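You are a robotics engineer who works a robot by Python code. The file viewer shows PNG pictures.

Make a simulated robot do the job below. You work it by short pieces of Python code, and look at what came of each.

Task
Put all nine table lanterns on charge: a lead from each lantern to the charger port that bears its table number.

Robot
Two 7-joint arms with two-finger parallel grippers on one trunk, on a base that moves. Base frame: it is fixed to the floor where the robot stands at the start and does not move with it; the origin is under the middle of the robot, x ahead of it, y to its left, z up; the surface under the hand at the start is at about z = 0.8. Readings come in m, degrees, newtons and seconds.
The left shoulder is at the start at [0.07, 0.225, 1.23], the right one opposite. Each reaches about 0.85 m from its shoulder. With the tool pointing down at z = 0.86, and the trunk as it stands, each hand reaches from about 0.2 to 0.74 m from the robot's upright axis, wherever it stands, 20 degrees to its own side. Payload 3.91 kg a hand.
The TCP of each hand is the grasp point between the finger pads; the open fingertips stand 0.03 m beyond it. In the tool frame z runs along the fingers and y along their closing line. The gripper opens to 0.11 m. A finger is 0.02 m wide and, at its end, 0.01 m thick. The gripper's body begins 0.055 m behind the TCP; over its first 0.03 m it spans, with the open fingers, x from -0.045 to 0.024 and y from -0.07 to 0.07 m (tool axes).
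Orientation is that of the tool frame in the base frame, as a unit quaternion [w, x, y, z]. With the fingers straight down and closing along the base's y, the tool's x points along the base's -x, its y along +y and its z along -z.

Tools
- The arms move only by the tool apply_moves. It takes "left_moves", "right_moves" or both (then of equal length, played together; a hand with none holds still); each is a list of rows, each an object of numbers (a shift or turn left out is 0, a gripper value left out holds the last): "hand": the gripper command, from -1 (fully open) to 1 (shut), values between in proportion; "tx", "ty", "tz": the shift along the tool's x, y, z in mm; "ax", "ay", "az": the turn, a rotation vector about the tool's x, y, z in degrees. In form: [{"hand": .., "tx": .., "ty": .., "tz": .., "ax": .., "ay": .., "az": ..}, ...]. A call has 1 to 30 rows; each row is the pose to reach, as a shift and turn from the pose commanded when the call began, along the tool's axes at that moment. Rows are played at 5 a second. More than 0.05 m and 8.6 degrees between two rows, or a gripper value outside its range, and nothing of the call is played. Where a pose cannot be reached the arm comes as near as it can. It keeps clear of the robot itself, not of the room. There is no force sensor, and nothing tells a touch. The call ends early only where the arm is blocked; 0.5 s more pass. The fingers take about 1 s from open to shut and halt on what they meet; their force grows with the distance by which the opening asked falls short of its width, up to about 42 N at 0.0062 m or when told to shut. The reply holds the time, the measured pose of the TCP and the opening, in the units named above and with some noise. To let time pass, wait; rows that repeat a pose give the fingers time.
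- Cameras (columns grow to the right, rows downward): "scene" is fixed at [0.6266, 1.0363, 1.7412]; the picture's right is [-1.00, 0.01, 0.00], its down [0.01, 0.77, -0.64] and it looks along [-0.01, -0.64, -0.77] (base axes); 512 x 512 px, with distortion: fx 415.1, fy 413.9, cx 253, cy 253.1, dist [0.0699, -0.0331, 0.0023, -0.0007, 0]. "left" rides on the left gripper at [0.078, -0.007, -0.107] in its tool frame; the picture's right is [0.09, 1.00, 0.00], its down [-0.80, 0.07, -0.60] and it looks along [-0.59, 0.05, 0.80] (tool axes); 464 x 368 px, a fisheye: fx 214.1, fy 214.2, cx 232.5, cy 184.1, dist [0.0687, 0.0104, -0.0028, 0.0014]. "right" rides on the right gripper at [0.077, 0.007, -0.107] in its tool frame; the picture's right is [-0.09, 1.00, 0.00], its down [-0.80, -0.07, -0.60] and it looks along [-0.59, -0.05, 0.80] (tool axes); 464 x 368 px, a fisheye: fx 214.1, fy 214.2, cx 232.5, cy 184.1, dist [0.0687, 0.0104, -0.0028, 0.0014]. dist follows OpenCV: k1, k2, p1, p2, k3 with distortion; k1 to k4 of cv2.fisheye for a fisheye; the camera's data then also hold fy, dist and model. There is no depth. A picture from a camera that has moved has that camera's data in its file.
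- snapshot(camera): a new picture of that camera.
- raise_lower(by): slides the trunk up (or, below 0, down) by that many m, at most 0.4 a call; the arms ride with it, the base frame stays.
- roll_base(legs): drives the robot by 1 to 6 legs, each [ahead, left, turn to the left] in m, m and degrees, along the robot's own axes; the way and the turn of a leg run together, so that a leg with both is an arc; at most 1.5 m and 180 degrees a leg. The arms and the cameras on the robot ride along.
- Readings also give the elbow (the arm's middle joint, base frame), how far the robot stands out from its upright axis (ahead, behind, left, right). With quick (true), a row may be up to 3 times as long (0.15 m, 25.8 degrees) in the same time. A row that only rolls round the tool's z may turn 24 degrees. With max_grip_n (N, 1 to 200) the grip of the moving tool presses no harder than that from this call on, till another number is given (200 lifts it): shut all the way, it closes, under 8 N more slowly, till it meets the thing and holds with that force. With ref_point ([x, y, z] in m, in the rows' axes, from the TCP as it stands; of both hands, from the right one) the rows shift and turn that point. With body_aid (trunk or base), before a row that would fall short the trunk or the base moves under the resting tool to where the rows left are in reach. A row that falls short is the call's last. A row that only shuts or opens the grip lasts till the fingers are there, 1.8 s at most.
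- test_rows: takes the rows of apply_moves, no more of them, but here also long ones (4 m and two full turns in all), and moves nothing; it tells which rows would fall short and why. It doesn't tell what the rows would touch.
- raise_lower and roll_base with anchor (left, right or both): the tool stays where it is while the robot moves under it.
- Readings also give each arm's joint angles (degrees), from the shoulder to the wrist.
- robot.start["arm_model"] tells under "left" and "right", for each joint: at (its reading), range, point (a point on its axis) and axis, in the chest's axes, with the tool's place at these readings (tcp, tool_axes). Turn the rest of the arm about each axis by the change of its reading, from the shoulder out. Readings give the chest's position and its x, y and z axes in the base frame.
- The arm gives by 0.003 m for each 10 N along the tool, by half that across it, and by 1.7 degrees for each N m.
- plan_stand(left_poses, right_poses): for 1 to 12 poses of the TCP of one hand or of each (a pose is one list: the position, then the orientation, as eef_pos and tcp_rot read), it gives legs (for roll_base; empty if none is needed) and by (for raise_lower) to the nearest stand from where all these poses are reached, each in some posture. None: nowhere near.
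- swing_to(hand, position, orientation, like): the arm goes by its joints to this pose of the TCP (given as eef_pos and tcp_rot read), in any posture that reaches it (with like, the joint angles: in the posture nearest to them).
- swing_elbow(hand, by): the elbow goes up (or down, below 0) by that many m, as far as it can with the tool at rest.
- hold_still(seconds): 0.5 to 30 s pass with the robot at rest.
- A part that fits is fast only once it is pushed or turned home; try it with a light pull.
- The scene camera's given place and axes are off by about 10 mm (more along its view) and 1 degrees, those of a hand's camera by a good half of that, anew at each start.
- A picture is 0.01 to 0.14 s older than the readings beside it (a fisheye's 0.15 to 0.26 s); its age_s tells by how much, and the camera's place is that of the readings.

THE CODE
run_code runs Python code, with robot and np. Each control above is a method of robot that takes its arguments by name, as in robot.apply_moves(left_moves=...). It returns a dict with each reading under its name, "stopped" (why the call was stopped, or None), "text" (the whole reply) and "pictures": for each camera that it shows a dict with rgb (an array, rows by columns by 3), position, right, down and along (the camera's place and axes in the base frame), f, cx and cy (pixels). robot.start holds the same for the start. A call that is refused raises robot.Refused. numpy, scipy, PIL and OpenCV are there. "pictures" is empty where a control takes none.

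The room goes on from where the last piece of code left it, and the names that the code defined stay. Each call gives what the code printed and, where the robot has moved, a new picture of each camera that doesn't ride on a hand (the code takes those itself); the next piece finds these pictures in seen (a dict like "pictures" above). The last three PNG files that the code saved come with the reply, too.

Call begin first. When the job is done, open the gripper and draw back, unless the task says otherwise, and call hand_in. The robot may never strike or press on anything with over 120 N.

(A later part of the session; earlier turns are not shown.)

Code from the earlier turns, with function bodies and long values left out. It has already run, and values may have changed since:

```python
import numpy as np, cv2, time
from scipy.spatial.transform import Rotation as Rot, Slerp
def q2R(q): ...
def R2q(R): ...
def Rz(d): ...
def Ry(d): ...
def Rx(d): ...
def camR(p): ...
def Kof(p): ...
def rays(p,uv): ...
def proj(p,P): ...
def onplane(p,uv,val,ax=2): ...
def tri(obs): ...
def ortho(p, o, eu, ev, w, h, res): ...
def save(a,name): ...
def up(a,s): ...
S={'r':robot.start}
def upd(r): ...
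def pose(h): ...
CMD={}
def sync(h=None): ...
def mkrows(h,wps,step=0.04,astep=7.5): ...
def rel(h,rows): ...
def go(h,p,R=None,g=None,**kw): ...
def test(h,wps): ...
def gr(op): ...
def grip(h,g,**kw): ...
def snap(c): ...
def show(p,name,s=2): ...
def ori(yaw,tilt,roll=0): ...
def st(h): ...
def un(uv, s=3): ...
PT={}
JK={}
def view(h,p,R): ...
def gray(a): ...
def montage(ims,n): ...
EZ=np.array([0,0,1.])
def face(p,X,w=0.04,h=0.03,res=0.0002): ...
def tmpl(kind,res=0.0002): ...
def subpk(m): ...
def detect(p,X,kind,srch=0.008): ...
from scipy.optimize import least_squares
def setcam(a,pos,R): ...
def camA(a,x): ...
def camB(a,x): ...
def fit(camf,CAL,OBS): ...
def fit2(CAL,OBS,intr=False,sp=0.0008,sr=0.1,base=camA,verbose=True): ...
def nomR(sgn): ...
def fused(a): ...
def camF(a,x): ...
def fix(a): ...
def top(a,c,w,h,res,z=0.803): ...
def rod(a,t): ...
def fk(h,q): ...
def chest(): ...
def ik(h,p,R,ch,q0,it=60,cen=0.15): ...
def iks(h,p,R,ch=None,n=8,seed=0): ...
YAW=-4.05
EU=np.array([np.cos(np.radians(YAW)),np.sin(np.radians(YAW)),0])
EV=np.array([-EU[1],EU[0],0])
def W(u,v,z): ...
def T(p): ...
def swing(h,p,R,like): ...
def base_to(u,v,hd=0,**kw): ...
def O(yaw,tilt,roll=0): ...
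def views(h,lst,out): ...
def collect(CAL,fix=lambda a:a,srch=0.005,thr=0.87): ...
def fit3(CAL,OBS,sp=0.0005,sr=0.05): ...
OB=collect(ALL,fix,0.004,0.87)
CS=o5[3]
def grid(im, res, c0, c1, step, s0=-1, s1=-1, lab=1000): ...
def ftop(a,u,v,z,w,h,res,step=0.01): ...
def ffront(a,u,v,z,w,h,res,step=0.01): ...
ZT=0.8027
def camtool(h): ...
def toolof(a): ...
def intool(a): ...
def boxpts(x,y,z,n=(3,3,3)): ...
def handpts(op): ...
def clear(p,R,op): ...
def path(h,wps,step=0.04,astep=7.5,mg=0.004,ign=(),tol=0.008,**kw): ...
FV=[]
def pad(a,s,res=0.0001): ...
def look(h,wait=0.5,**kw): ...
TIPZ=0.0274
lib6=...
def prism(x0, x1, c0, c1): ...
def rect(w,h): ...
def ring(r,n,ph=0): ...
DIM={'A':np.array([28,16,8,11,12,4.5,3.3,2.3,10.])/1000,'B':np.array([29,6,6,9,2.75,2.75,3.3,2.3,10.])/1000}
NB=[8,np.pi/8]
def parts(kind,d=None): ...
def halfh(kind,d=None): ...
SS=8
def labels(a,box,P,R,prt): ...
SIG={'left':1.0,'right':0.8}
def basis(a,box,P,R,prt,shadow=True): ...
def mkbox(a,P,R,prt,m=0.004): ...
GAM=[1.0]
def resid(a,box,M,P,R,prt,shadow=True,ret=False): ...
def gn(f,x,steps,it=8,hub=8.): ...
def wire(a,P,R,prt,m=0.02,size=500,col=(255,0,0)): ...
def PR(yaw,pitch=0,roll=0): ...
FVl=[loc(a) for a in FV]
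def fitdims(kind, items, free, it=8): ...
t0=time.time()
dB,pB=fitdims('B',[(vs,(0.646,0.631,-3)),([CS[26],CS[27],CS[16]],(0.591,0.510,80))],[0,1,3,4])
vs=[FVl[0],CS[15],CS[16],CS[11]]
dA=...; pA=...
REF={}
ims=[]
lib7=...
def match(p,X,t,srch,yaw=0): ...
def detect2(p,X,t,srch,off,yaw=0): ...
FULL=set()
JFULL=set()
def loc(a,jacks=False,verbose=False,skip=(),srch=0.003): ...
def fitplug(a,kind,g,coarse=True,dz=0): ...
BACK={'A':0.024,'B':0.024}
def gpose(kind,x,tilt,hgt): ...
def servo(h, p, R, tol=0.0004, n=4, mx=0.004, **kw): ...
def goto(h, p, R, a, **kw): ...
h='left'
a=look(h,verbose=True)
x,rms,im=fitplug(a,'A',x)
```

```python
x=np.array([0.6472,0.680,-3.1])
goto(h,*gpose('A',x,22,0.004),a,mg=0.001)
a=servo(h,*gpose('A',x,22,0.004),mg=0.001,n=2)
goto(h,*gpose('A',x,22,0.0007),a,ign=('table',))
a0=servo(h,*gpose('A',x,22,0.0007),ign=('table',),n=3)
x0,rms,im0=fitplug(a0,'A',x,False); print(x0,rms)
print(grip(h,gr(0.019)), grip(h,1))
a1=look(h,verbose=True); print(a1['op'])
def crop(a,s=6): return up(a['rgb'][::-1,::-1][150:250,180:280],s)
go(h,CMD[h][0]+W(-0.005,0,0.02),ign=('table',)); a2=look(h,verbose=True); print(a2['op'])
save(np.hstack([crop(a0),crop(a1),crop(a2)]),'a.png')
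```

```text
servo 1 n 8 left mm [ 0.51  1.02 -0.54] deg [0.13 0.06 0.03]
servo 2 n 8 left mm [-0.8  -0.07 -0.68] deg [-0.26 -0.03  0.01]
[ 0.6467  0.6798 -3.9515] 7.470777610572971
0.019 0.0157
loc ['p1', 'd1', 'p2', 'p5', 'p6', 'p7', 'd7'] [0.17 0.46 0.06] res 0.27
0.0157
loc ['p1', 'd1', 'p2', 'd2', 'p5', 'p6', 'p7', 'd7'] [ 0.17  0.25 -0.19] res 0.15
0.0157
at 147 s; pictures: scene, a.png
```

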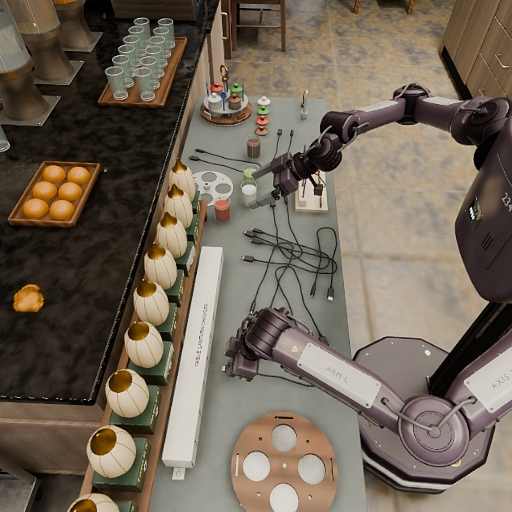

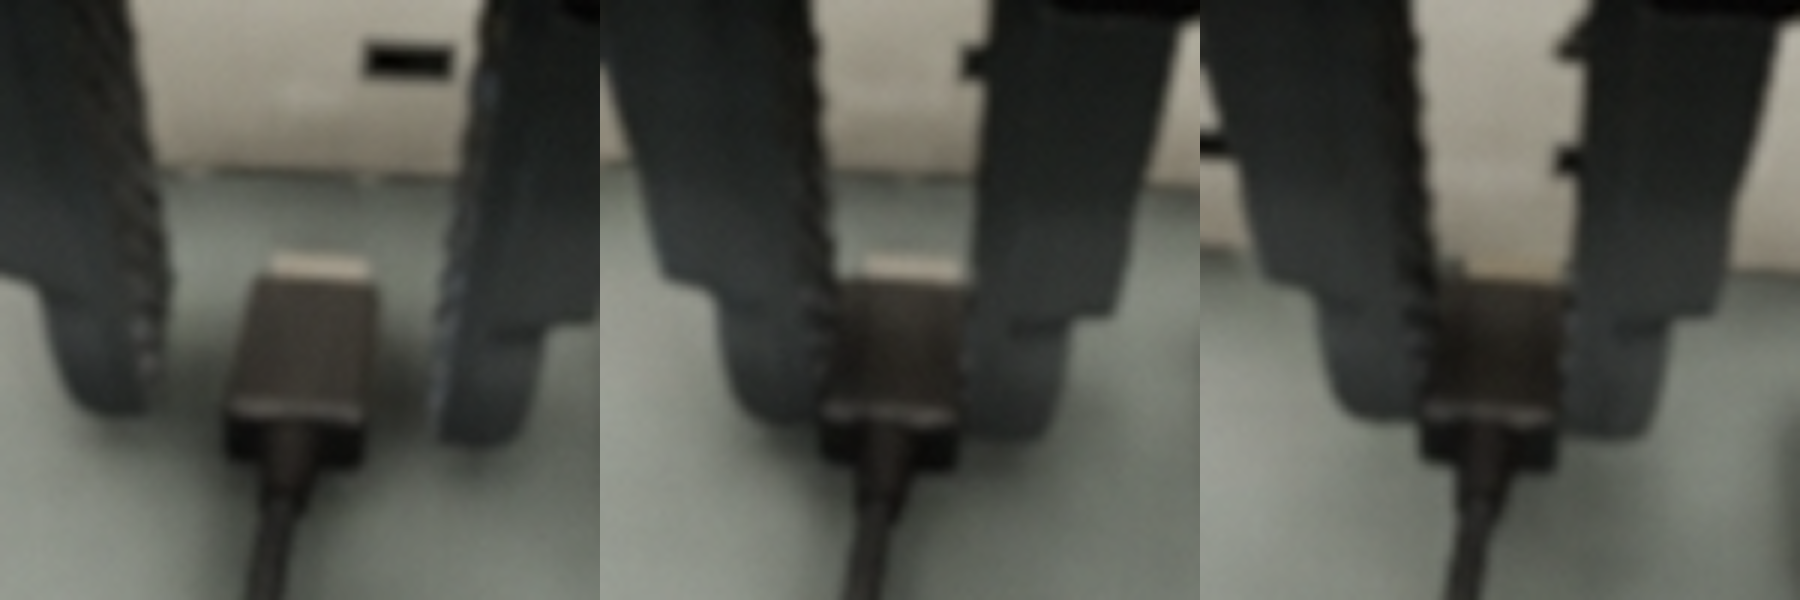

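```python
HELD={}
def sethold(h,kind,a,x,y=0.0):
    pv,Rv=toolof(a); P=Rv.T@(W(x[0],x[1],ZT+halfh(kind))-pv); P[1]=y
    ey=np.array([0,1.,0]); ex=np.cross(ey,Rv.T@EZ); ex/=np.linalg.norm(ex); Rp=np.stack([ex,ey,np.cross(ex,ey)],1)
    HELD[h]=dict(kind=kind,P=P,R=Rp); print('held',P*1000,'tilt',np.degrees(np.arcsin(ex[2])))
def tippose(h,X,yaw=0,pitch=0):
    H=HELD[h]; R=PR(yaw,pitch)@H['R'].T
    return X-R@(H['P']+H['R'][:,0]*DIM[H['kind']][3]),R
def tipof(h,a):
    H=HELD[h]; pv,Rv=toolof(a); return pv+Rv@(H['P']+H['R'][:,0]*DIM[H['kind']][3]),Rv@H['R']
def hwire(h,a,m=0.005,size=600):
    H=HELD[h]; return wire(intool(a),H['P'],H['R'],parts(H['kind']),m,size)
sethold(h,'A',a1,x)
save(np.hstack([hwire(h,a1),hwire(h,a2)]),'a.png')
path(h,[tippose(h,W(0.655,0.70,0.85)),tippose(h,W(0.655,0.8476,0.85)),tippose(h,PT[1]-EU*0.02)],step=0.02)
LOG=[]
for i in range(7):
    a=look(h); X,Rp=tipof(h,a); e=T(PT[1]-EU*0.02-X); print(a['feat'],(e*1000).round(2),np.degrees(T(Rot.from_matrix(Rp@PR(0).T).as_rotvec())).round(2),a['q'])
    if i in (0,2,4): goto(h,*tippose(h,PT[1]-EU*0.02),a)
save(hwire(h,a,0.02),'b.png')
```

```text
held [-11.9566   0.      34.2797] tilt 21.694234233666705
['p2', 'd2', 'p3', 'd3', 'p4', 'd4'] [-1.28  0.4   0.28] [-0.03  0.2   0.11] [57.1, 46.7, -59.0, 65.9, -62.4, -25.3, 92.9]
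['p2', 'd2', 'p3', 'd3', 'p4', 'd4'] [-0.19  0.25  0.04] [0.01 0.26 0.18] [57.0, 46.8, -58.9, 66.1, -62.4, -25.3, 93.1]
['p2', 'd2', 'p3', 'd3', 'p4', 'd4'] [-0.23  0.32 -0.  ] [0.01 0.26 0.17] [57.0, 46.8, -58.9, 66.1, -62.4, -25.3, 93.1]
['p2', 'd2', 'p3', 'd3', 'p4', 'd4'] [ 0.44  0.14 -0.3 ] [ 0.03 -0.19  0.15] [56.6, 47.3, -58.8, 67.0, -61.9, -25.4, 93.2]
['p2', 'd2', 'p3', 'd3', 'p4', 'd4'] [ 0.56  0.26 -0.28] [ 0.04 -0.18  0.14] [56.6, 47.3, -58.8, 67.0, -61.9, -25.4, 93.2]
['p2', 'd2', 'p3', 'd3', 'p4', 'd4'] [ 0.18  0.45 -0.19] [-0.04  0.01 -0.36] [56.7, 47.3, -58.9, 66.8, -62.0, -25.1, 92.6]
['p2', 'd2', 'p3', 'd3', 'p4', 'd4'] [ 0.15  0.48 -0.2 ] [-0.03  0.01 -0.37] [56.7, 47.3, -58.9, 66.8, -62.0, -25.1, 92.6]
at 155 s; pictures: scene, a.png, b.png
```

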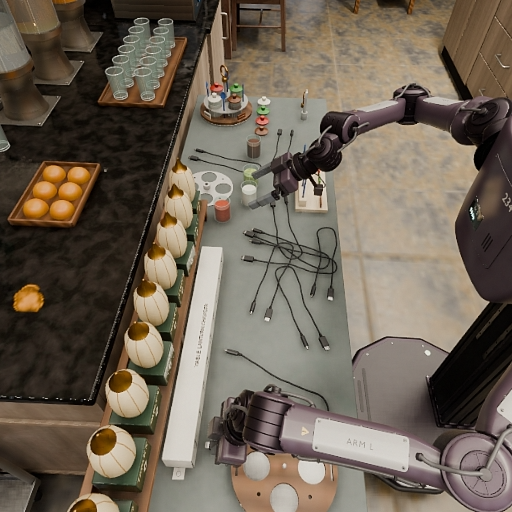

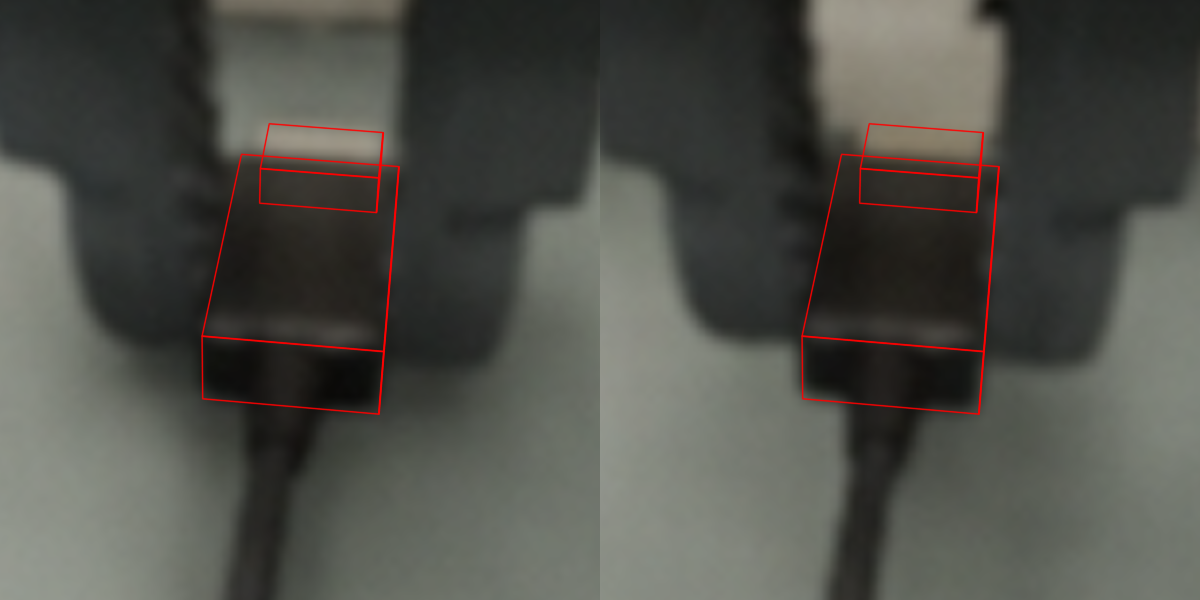

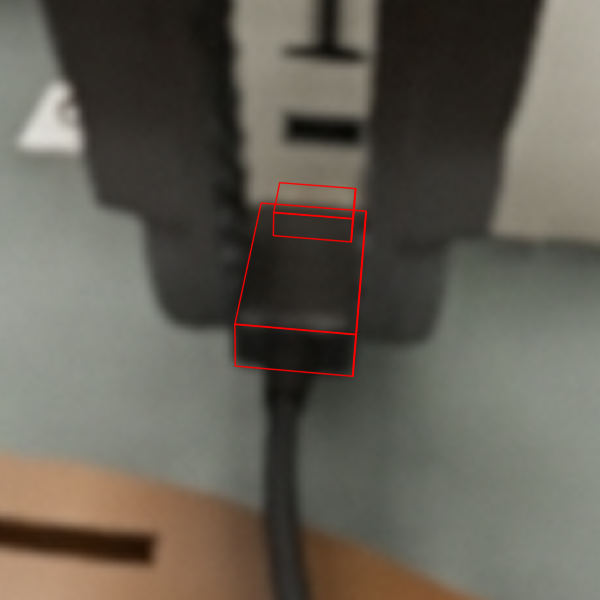

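```python
def look(h,wait=0.8,**kw):
    upd(robot.hold_still(seconds=wait)); a=snap(h); a['op']=S['r'][h+'_opening']; a['cmd']=CMD[h]; a['q']=S['r'][h+'_joint angles']; return loc(a,**kw)
def rep(h,a,X,yaw=0):
    P,Rp=tipof(h,a); e=(PR(yaw).T@(P-X))*1000; r=np.degrees(Rot.from_matrix(PR(yaw).T@Rp).as_rotvec())
    print('tip rel',e.round(2),'rot',r.round(2),'op',a['op'],a.get('feat')); return e
def align(h,X,d,yaw=0,tol=0.25,n=5,**lk):
    ex=PR(yaw)[:,0]
    for i in range(n):
        a=look(h,**lk); e=rep(h,a,X,yaw)
        if max(abs(e[1]),abs(e[2]))<tol and abs(e[0]+d*1000)<0.8 or i==n-1: break
        P,Rp=tipof(h,a); dv=X-ex*d-P; g=1.0 if np.linalg.norm(dv)>0.0008 else 0.8
        rot=np.degrees(np.linalg.norm(Rot.from_matrix(PR(yaw).T@Rp).as_rotvec()))
        if rot>0.7: goto(h,*tippose(h,X-ex*d,yaw),a,mg=0.001)
        else: go(h,CMD[h][0]+dv*g,mg=0.001)
    return a,e
a,e=align(h,PT[1],0.003); ims=[hwire(h,a,0.005,500)]
for s in (0.003,0.002,0.002):
    go(h,CMD[h][0]+EU*s,mg=0.001); a=look(h); e=rep(h,a,PT[1]); ims.append(hwire(h,a,0.005,500))
save(montage(ims,4),'a.png')
```

```text
tip rel [-20.18  -0.43   0.19] rot [-0.03  0.01 -0.36] op 0.0157 ['p2', 'd2', 'p3', 'd3', 'p4', 'd4']
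tip rel [-3.03  0.95 -0.55] rot [-0.01 -0.05 -0.34] op 0.0157 ['p2', 'd2', 'p3', 'd3', 'p4', 'd4']
tip rel [-2.49 -0.25  0.39] rot [ 0.01 -0.05 -0.35] op 0.0157 ['p2', 'd2', 'p3', 'd3', 'p4', 'd4']
tip rel [-3.32 -0.13 -0.6 ] rot [ 0.01 -0.05 -0.34] op 0.0157 ['p2', 'd2', 'p3', 'd3', 'p4', 'd4']
tip rel [-3.03 -0.04  0.39] rot [ 0.01 -0.05 -0.32] op 0.0157 ['p2', 'd2', 'p3', 'd3', 'p4', 'd4']
tip rel [-1.1   0.45  0.4 ] rot [ 0.04  0.05 -0.34] op 0.0157 ['p2', 'd2', 'p3', 'd3', 'p4', 'd4']
tip rel [ 0.44 -0.18  0.31] rot [-0.01  0.12 -0.41] op 0.0157 ['p2', 'd2', 'p3', 'd3', 'p4', 'd4']
tip rel [ 1.29 -0.36  0.29] rot [-0.01  0.21 -0.37] op 0.0157 ['p2', 'd2', 'p3', 'd3', 'p4', 'd4']
at 165 s; pictures: scene, a.png
```

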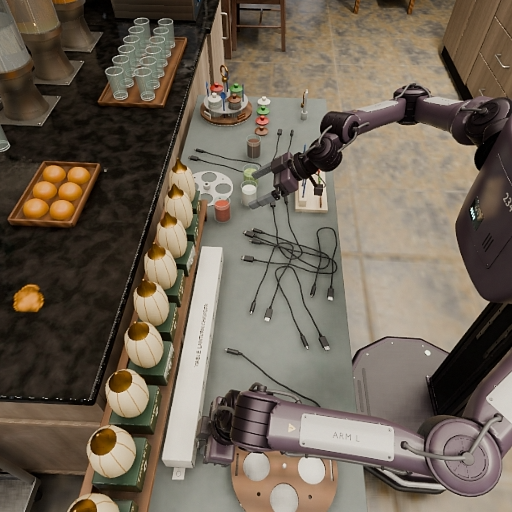

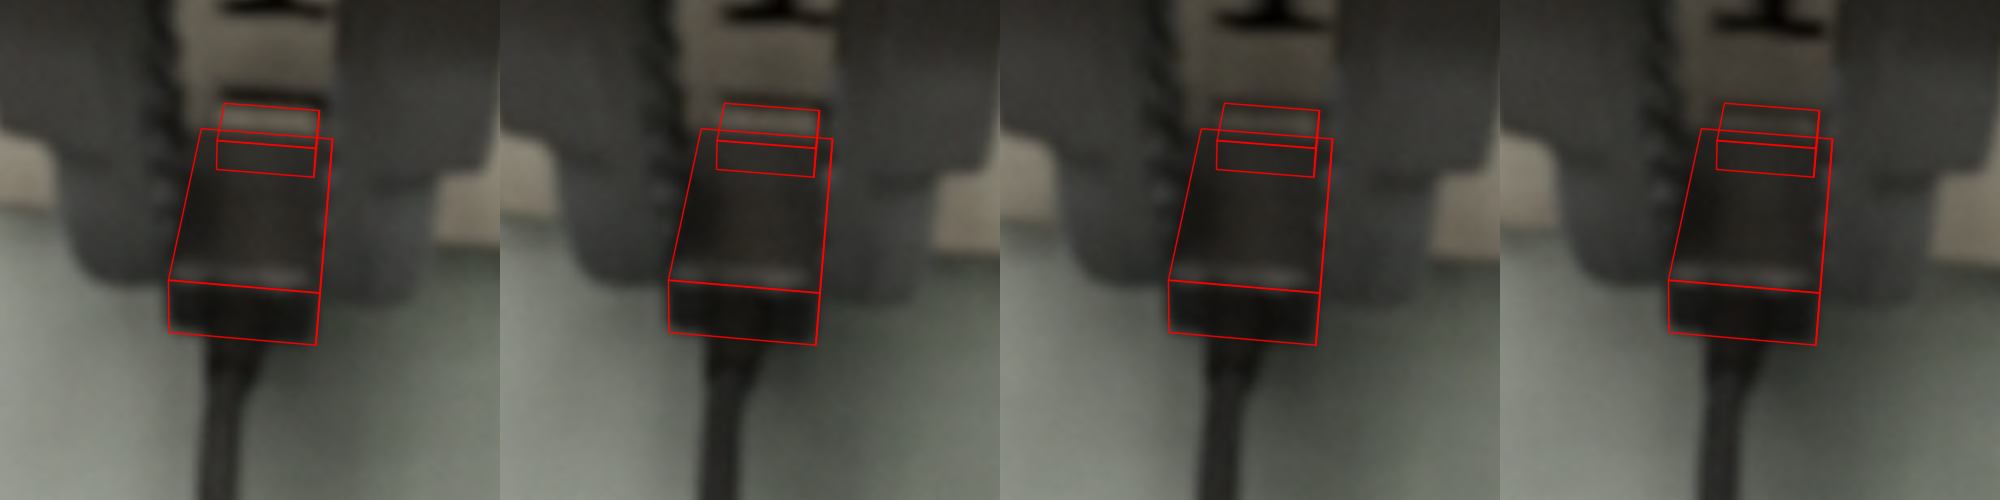

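```python
ims=[]; lag=2.7; last=1.29
for s in (0.0015,)*6:
    go(h,CMD[h][0]+EU*s,mg=0.001); a=look(h); e=rep(h,a,PT[1]); ims.append(hwire(h,a,0.005,500))
    lag+=1.5-(e[0]-last); last=e[0]; print('lag',lag)
    if lag>5: break
save(montage(ims,3),'a.png')
```

```text
tip rel [ 2.   -0.34  0.38] rot [ 0.02  0.14 -0.37] op 0.0157 ['p2', 'd2', 'p3', 'd3', 'p4', 'd4']
lag 3.493168742030119
tip rel [ 2.79 -0.39  0.34] rot [ 0.06  0.42 -0.45] op 0.0157 ['p2', 'd2', 'p3', 'd3', 'p4', 'd4']
lag 4.201594176518058
tip rel [ 5.36 -0.33  0.35] rot [ 0.01  0.26 -0.44] op 0.0157 ['p2', 'd2', 'p3', 'd3', 'p4', 'd4']
lag 3.131376694833784
tip rel [ 5.76 -0.33  0.34] rot [ 0.02  0.3  -0.44] op 0.0157 ['p2', 'd2', 'p3', 'd3', 'p4', 'd4']
lag 4.230647063663422
tip rel [ 7.04 -0.29  0.5 ] rot [ 0.19  0.31 -0.29] op 0.0157 ['p2', 'd2', 'p3', 'd3', 'p4', 'd4']
lag 4.447132727251372
Traceback (most recent call last):
  File "code29", line 4, in <module>
    go(h,CMD[h][0]+EU*s,mg=0.001); a=look(h); e=rep(h,a,PT[1]); ims.append(hwire(h,a,0.005,500))
    ~~^^^^^^^^^^^^^^^^^^^^^^^^^^^
RuntimeError: clearance 0.0000 finger charger at [0.6663 0.8486 0.8505]
at 171 s; pictures: scene
```

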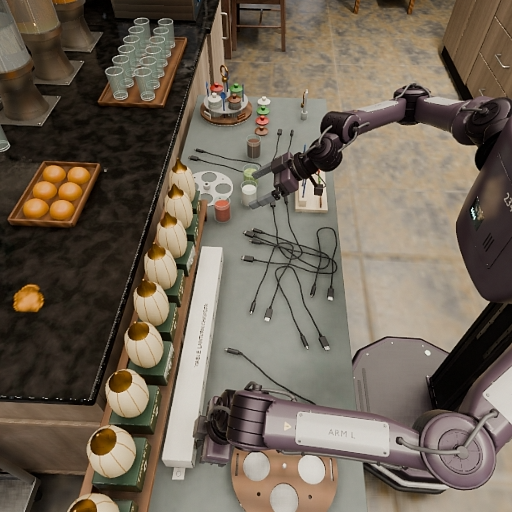

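```python
for s in (0.0015,)*3:
    go(h,CMD[h][0]+EU*s,ign=('charger',),tol=0.012); a=look(h); e=rep(h,a,PT[1]); ims.append(hwire(h,a,0.005,500))
    lag+=1.5-(e[0]-last); last=e[0]; print('lag',lag)
    if lag>6.5: break
save(montage(ims,4),'a.png')
```

```text
tip rel [ 7.05 -0.3   0.51] rot [ 0.15  0.59 -0.32] op 0.0157 ['p2', 'd2', 'p3', 'd3', 'p4', 'd4']
lag 5.941491549467144
tip rel [ 7.13 -0.31  0.5 ] rot [ 0.15  0.78 -0.39] op 0.0157 ['p2', 'd2', 'p3', 'd3', 'p4', 'd4']
lag 7.355282204708706
at 174 s; pictures: scene, a.png
```

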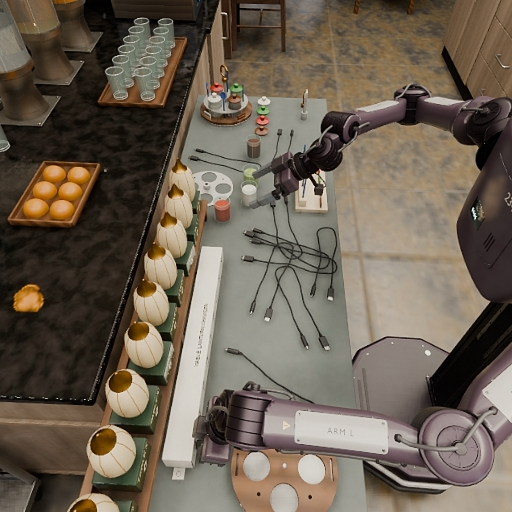

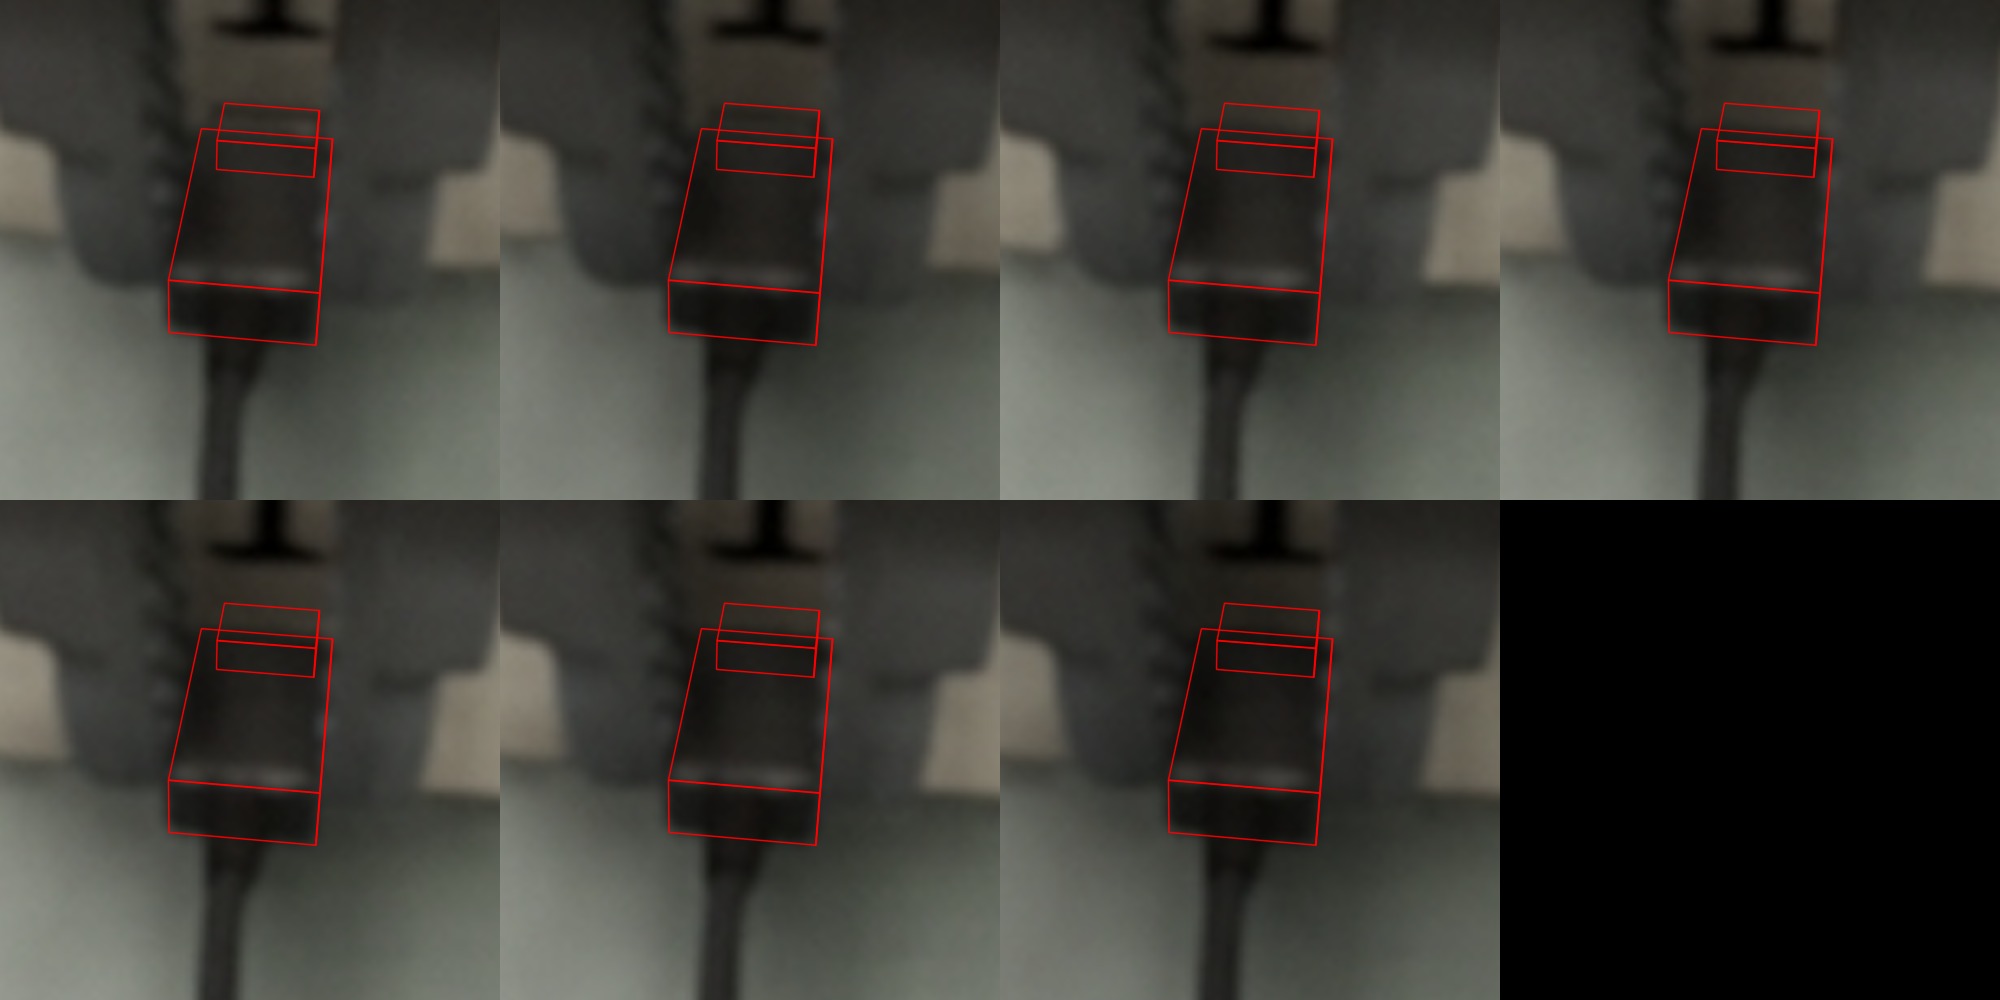

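```python
for s in (-0.005,-0.002,-0.0015,0.002):
    go(h,CMD[h][0]+EU*s,ign=('charger',),tol=0.012); a=look(h); e=rep(h,a,PT[1]); lag+=s*1000-(e[0]-last); last=e[0]; print('lag',lag)
grip(h,gr(0.028)); FULL.add(1)
go(h,CMD[h][0]+W(-0.012,0,0.04),ign=('charger',)); 
a=look(h,verbose=True); show(a,'a.png')
go(h,W(0.655,0.85,0.895),O(-60,15)); b=look(h,verbose=True)
save(np.hstack([wire(x_,PT[1]-EU*0.0009,PR(0),parts('A'),0.02,700) for x_ in (a,b)]),'b.png'); show(b,'c.png')
```

```text
tip rel [ 7.21 -0.34  0.45] rot [ 0.09  0.21 -0.31] op 0.0157 ['p2', 'd2', 'p3', 'd3', 'p4', 'd4']
lag 2.2847694068866176
tip rel [ 7.37 -0.38  0.37] rot [ 0.04 -0.19 -0.33] op 0.0157 ['p2', 'd2', 'p3', 'd3', 'p4', 'd4']
lag 0.12026754286088259
tip rel [ 7.23 -0.36  0.42] rot [ 0.04 -0.41 -0.21] op 0.0157 ['p2', 'd2', 'p3', 'd3', 'p4', 'd4']
lag -1.2379889611056791
tip rel [ 7.16 -0.36  0.32] rot [-0.02 -0.3  -0.3 ] op 0.0157 ['p2', 'd2', 'p3', 'd3', 'p4', 'd4']
lag 0.8268085437327581
loc ['d1', 'p2', 'd2', 'p3', 'd3', 'p4', 'd4'] [-0.42  0.39  0.56] res 0.15
at 185 s; pictures: scene, a.png, b.png, c.png
```

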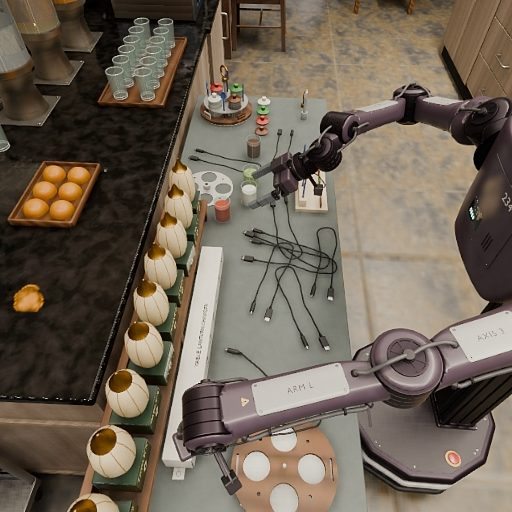

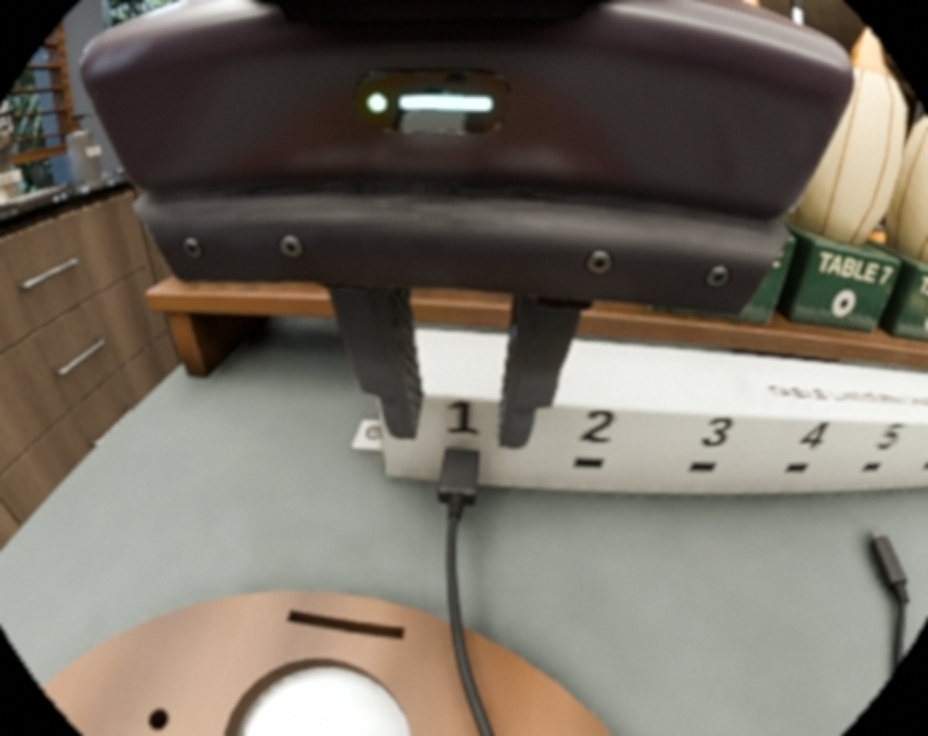

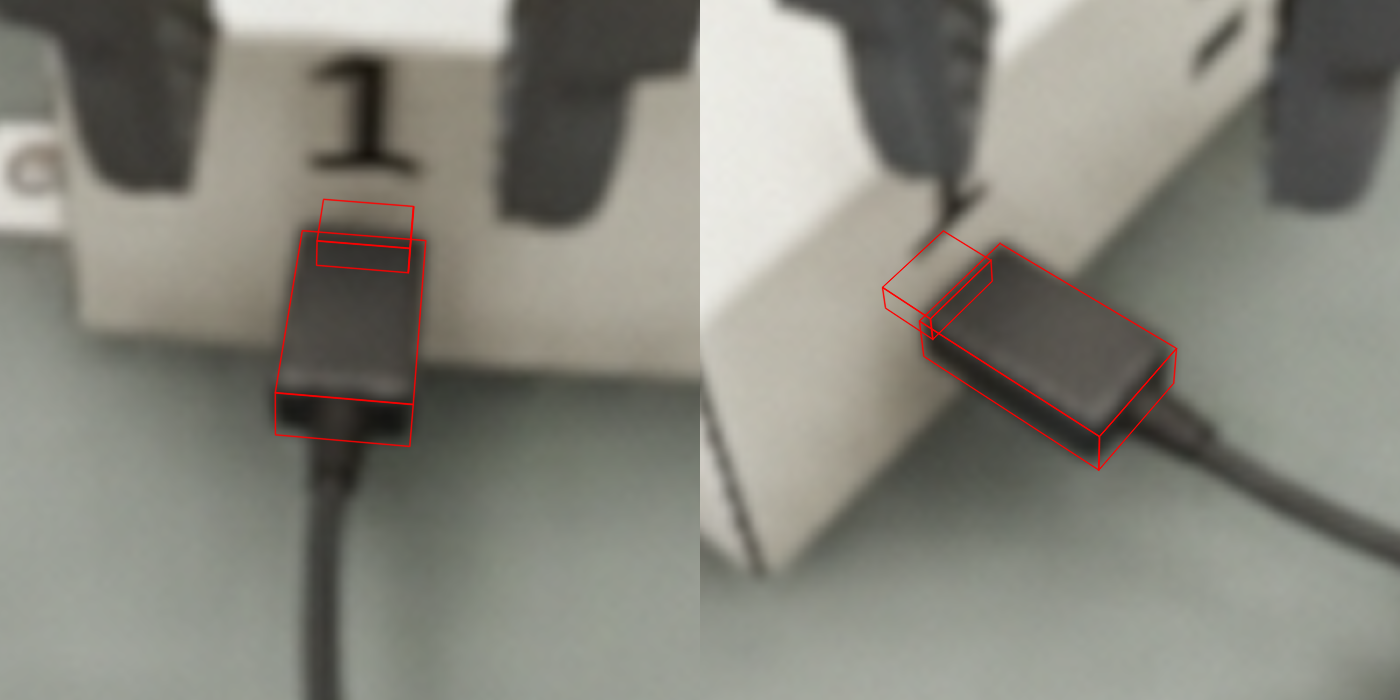

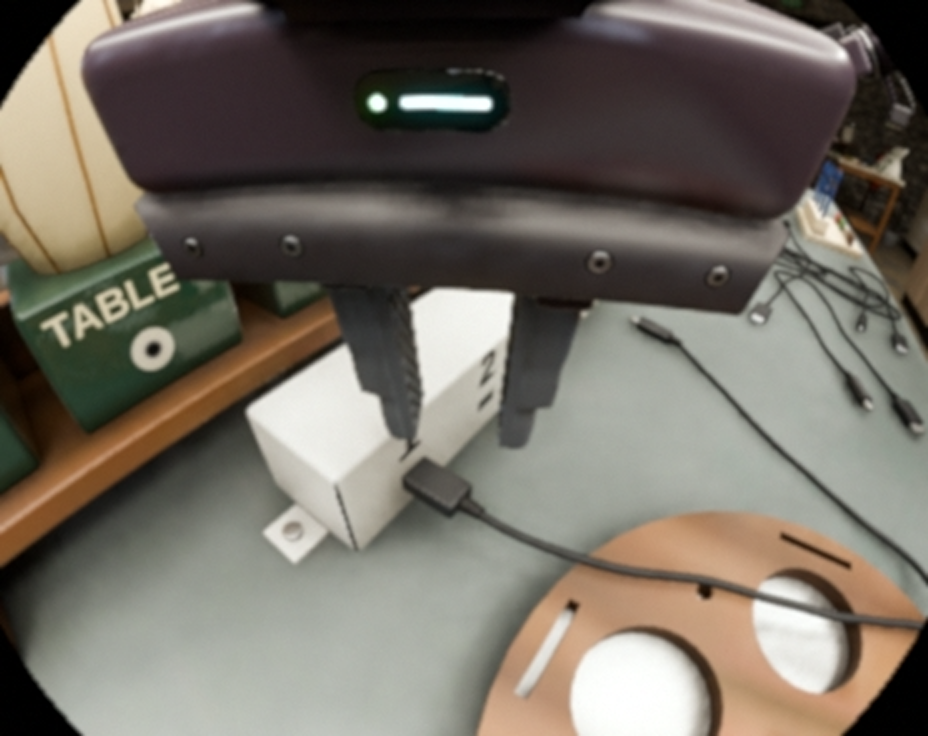

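```python
def pix(a,uv,s=2,z=None): return T(onplane(a,un(uv,s),ZT+0.005 if z is None else z)[0])
def guess(a,front,rear,s=2):
    f=pix(a,front,s); r=pix(a,rear,s); return np.array([f[0],f[1],np.degrees(np.arctan2(f[1]-r[1],f[0]-r[0]))])
x=guess(a,(879,540),(897,588)); print(x)
go(h,W(0.63,0.8,0.93),O(-20,28))
grip(h,gr(0.028))
go(h,*gpose('B',x,28,0.035))
a=look(h,verbose=True); x,rms,im=fitplug(a,'B',x); print(x,rms); save(im,'b.png'); show(a,'c.png')
```

```text
[  0.6447   0.6223 -16.5815]
loc ['p2', 'd2', 'p3', 'd3', 'p5', 'd5', 'p6', 'p7', 'd7', 'p8'] [-0.22  0.32 -0.34] res 0.27
[  0.6432   0.6226 -12.7117] 5.327749686977676
at 189 s; pictures: scene, b.png, c.png
```

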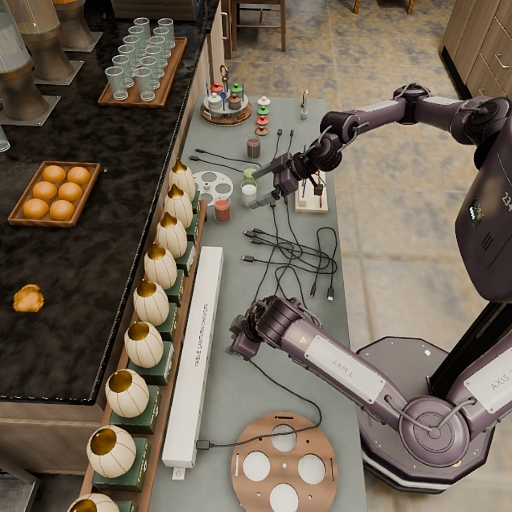

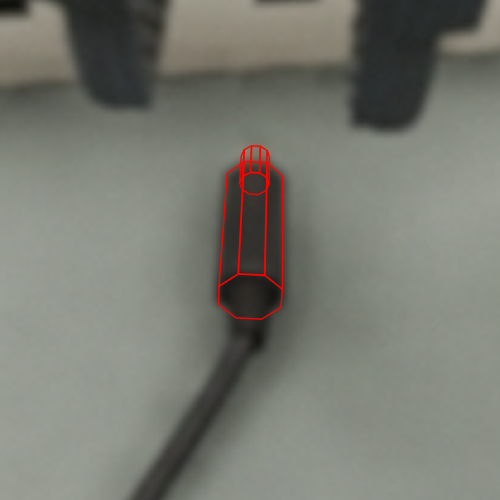

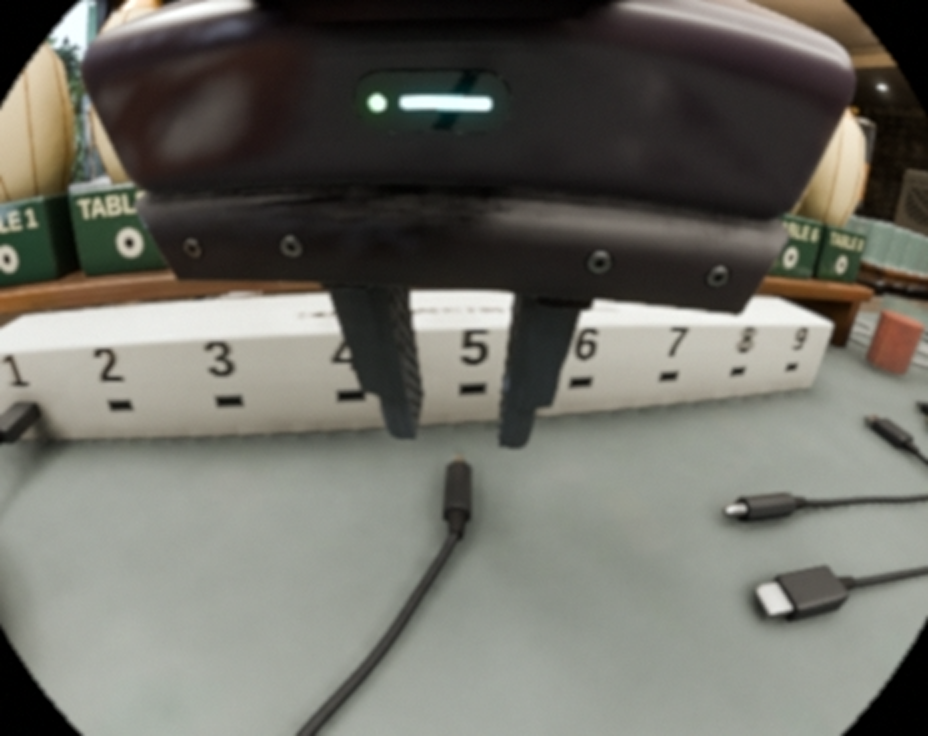

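```python
def crop(a,s=6): return up(a['rgb'][::-1,::-1][150:250,182:282],s)
WID={'A':0.016,'B':0.0105}
PK={}
def pick(h,kind,x,tilt,a,hgt=0.0006,ign=('table',),lift=0.02):
    # a: hover picture in which x was fitted
    goto(h,*gpose(kind,x,tilt,0.004),a,mg=0.001,ign=ign); b=look(h)
    x1,rms,im=fitplug(b,kind,x,False); print('x',x,'x1',x1,rms)
    if np.linalg.norm(x1[:2]-x[:2])>0.003: raise RuntimeError('plug fit jumps')
    x1[2]=(x1[2]+x[2])/2
    goto(h,*gpose(kind,x1,tilt,hgt),b,mg=0.001,ign=ign); a0=look(h)
    pv,Rv=toolof(a0); th=(pv+Rv@[0.01,0,TIPZ])[2]-ZT; print('tip height',round(th*1000,2),'n',a0['n'])
    if th>hgt+0.0006:
        go(h,CMD[h][0]-EZ*(th-hgt)*0.7,mg=0.001,ign=ign); a0=look(h); pv,Rv=toolof(a0); th=(pv+Rv@[0.01,0,TIPZ])[2]-ZT; print('tip height',round(th*1000,2))
    x0,rms,im0=fitplug(a0,kind,x1,False); print('x0',x0,rms)
    grip(h,gr(WID[kind]+0.003)); grip(h,1); a1=look(h); print('op',a1['op'])
    sethold(h,kind,a0,x0); HELD[h]['th']=th
    go(h,CMD[h][0]+EZ*lift,mg=0.001,ign=ign); a2=look(h); print('op',a2['op'])
    PK.update(a0=a0,a1=a1,a2=a2,x0=x0,b=b,x1=x1)
    save(np.hstack([hwire(h,q,0.005,600) for q in (a0,a1,a2)]),'a.png')
pick(h,'B',x,28,a)
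```

```text
x [  0.6432   0.6226 -12.7117] x1 [  0.6423   0.623  -12.055 ] 8.009883360527533
tip height -0.31 n 7
x0 [  0.6423   0.623  -12.1406] 10.694789497992032
op 0.0103
held [-13.18    0.     33.742] tilt 27.82738743439277
op 0.0103
at 197 s; pictures: scene, a.png
```

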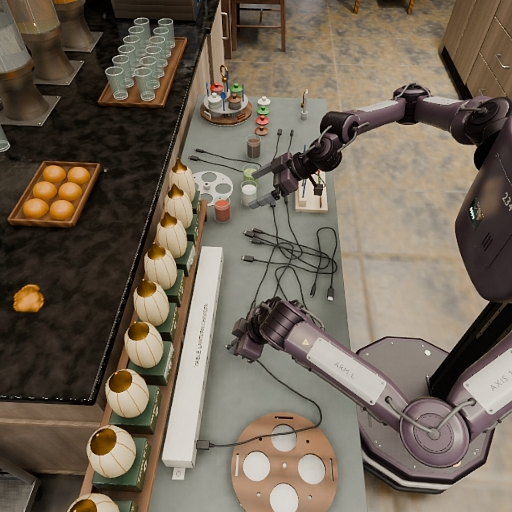

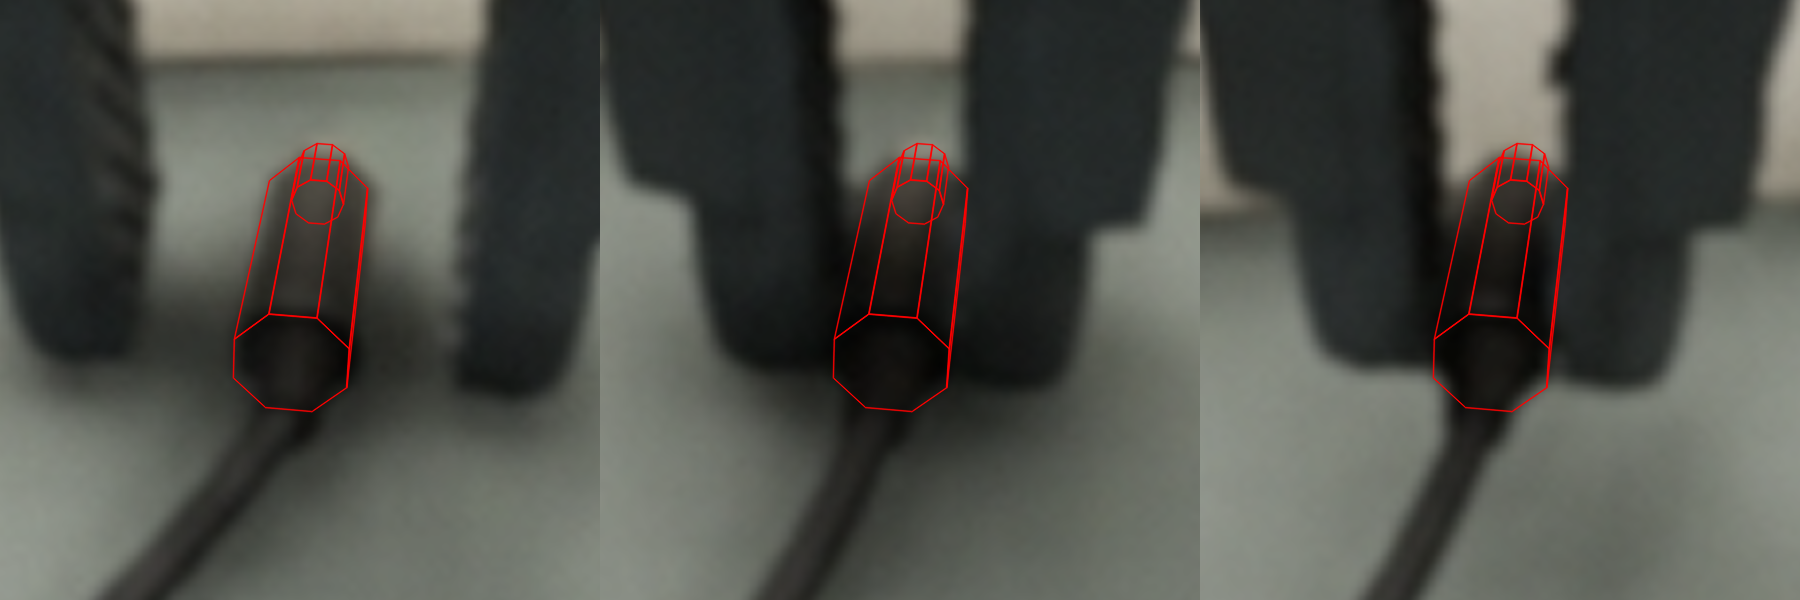

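```python
from scipy.spatial import cKDTree
_clear0=clear
CUR={'h':'left'}
def clear(p,R,op):
    out=_clear0(p,R,op); o='right' if CUR['h']=='left' else 'left'
    A=np.vstack(handpts(op))@R.T+p; B=np.vstack(handpts(S['r'][o+'_opening']))@CMD[o][1].T+CMD[o][0]
    out.append((float(cKDTree(B).query(A)[0].min())-0.02,'hand','other')); return sorted(out)
_path0=path
def path(h,*a,**k): CUR['h']=h; return _path0(h,*a,**k)
go(h,*tippose(h,W(0.62,0.73,0.90)))
path('right',[(W(0.56,0.35,1.0),O(45,45)),(W(0.60,0.60,0.925),O(85,45))])
al=look('left',jacks=True,verbose=True); ar=look('right',jacks=True,verbose=True)
def sideview(h,al,ar,res=0.0001,w=0.07,hh=0.05):
    H=HELD[h]; pv,Rv=toolof(al); P=pv+Rv@H['P']; Rp=Rv@H['R']; c=P-Rp[:,0]*0.012
    im=ortho(ar,c,Rp[:,0],-Rp[:,2],w,hh,res); I=im.copy()
    def px(X):
        d=X-ar['position']; t=((c-ar['position'])@Rp[:,1])/(d@Rp[:,1]); Y=ar['position']+d*t[:,None]-c
        return np.round(np.c_[Y@Rp[:,0]/res+w/res/2,-Y@Rp[:,2]/res+hh/res/2]*16).astype(np.int32)
    s=np.sign((ar['position']-pv)@Rv[:,1]); y=s*al['op']/2
    cv2.polylines(I,[px(np.array([[0.01,y,0],[0.01,y,TIPZ],[-0.01,y,TIPZ],[-0.01,y,0]])@Rv.T+pv)],False,(0,255,0),1,cv2.LINE_AA,4)
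    cv2.polylines(I,[px(np.array([[-0.045,0,0],[0.02,0,0]])@Rp.T+P)],False,(255,0,0),1,cv2.LINE_AA,4)
    d=DIM[H['kind']]
    for x_ in (-d[0],0,d[3]): cv2.polylines(I,[px(np.array([[x_,0,-0.008],[x_,0,0.008]])@Rp.T+P)],False,(255,0,0),1,cv2.LINE_AA,4)
    return np.vstack([grid(I,res,-0.012,0,0.005,1,-1),im])
save(up(sideview(h,al,ar),1.4),'a.png'); show(ar,'b.png'); save(hwire(h,al),'c.png')
```

```text
loc ['d1', 'p2', 'd2', 'p4', 'd4', 'p5', 'd5', 'p6', 'd6', 'p7', 'j3', 'j1', 'j7', 'j9'] [-0.18  0.75  0.05] res 0.24
loc ['d6', 'j7'] [0.82 0.45 0.63] res 0.09
at 203 s; pictures: scene, a.png, b.png, c.png
```

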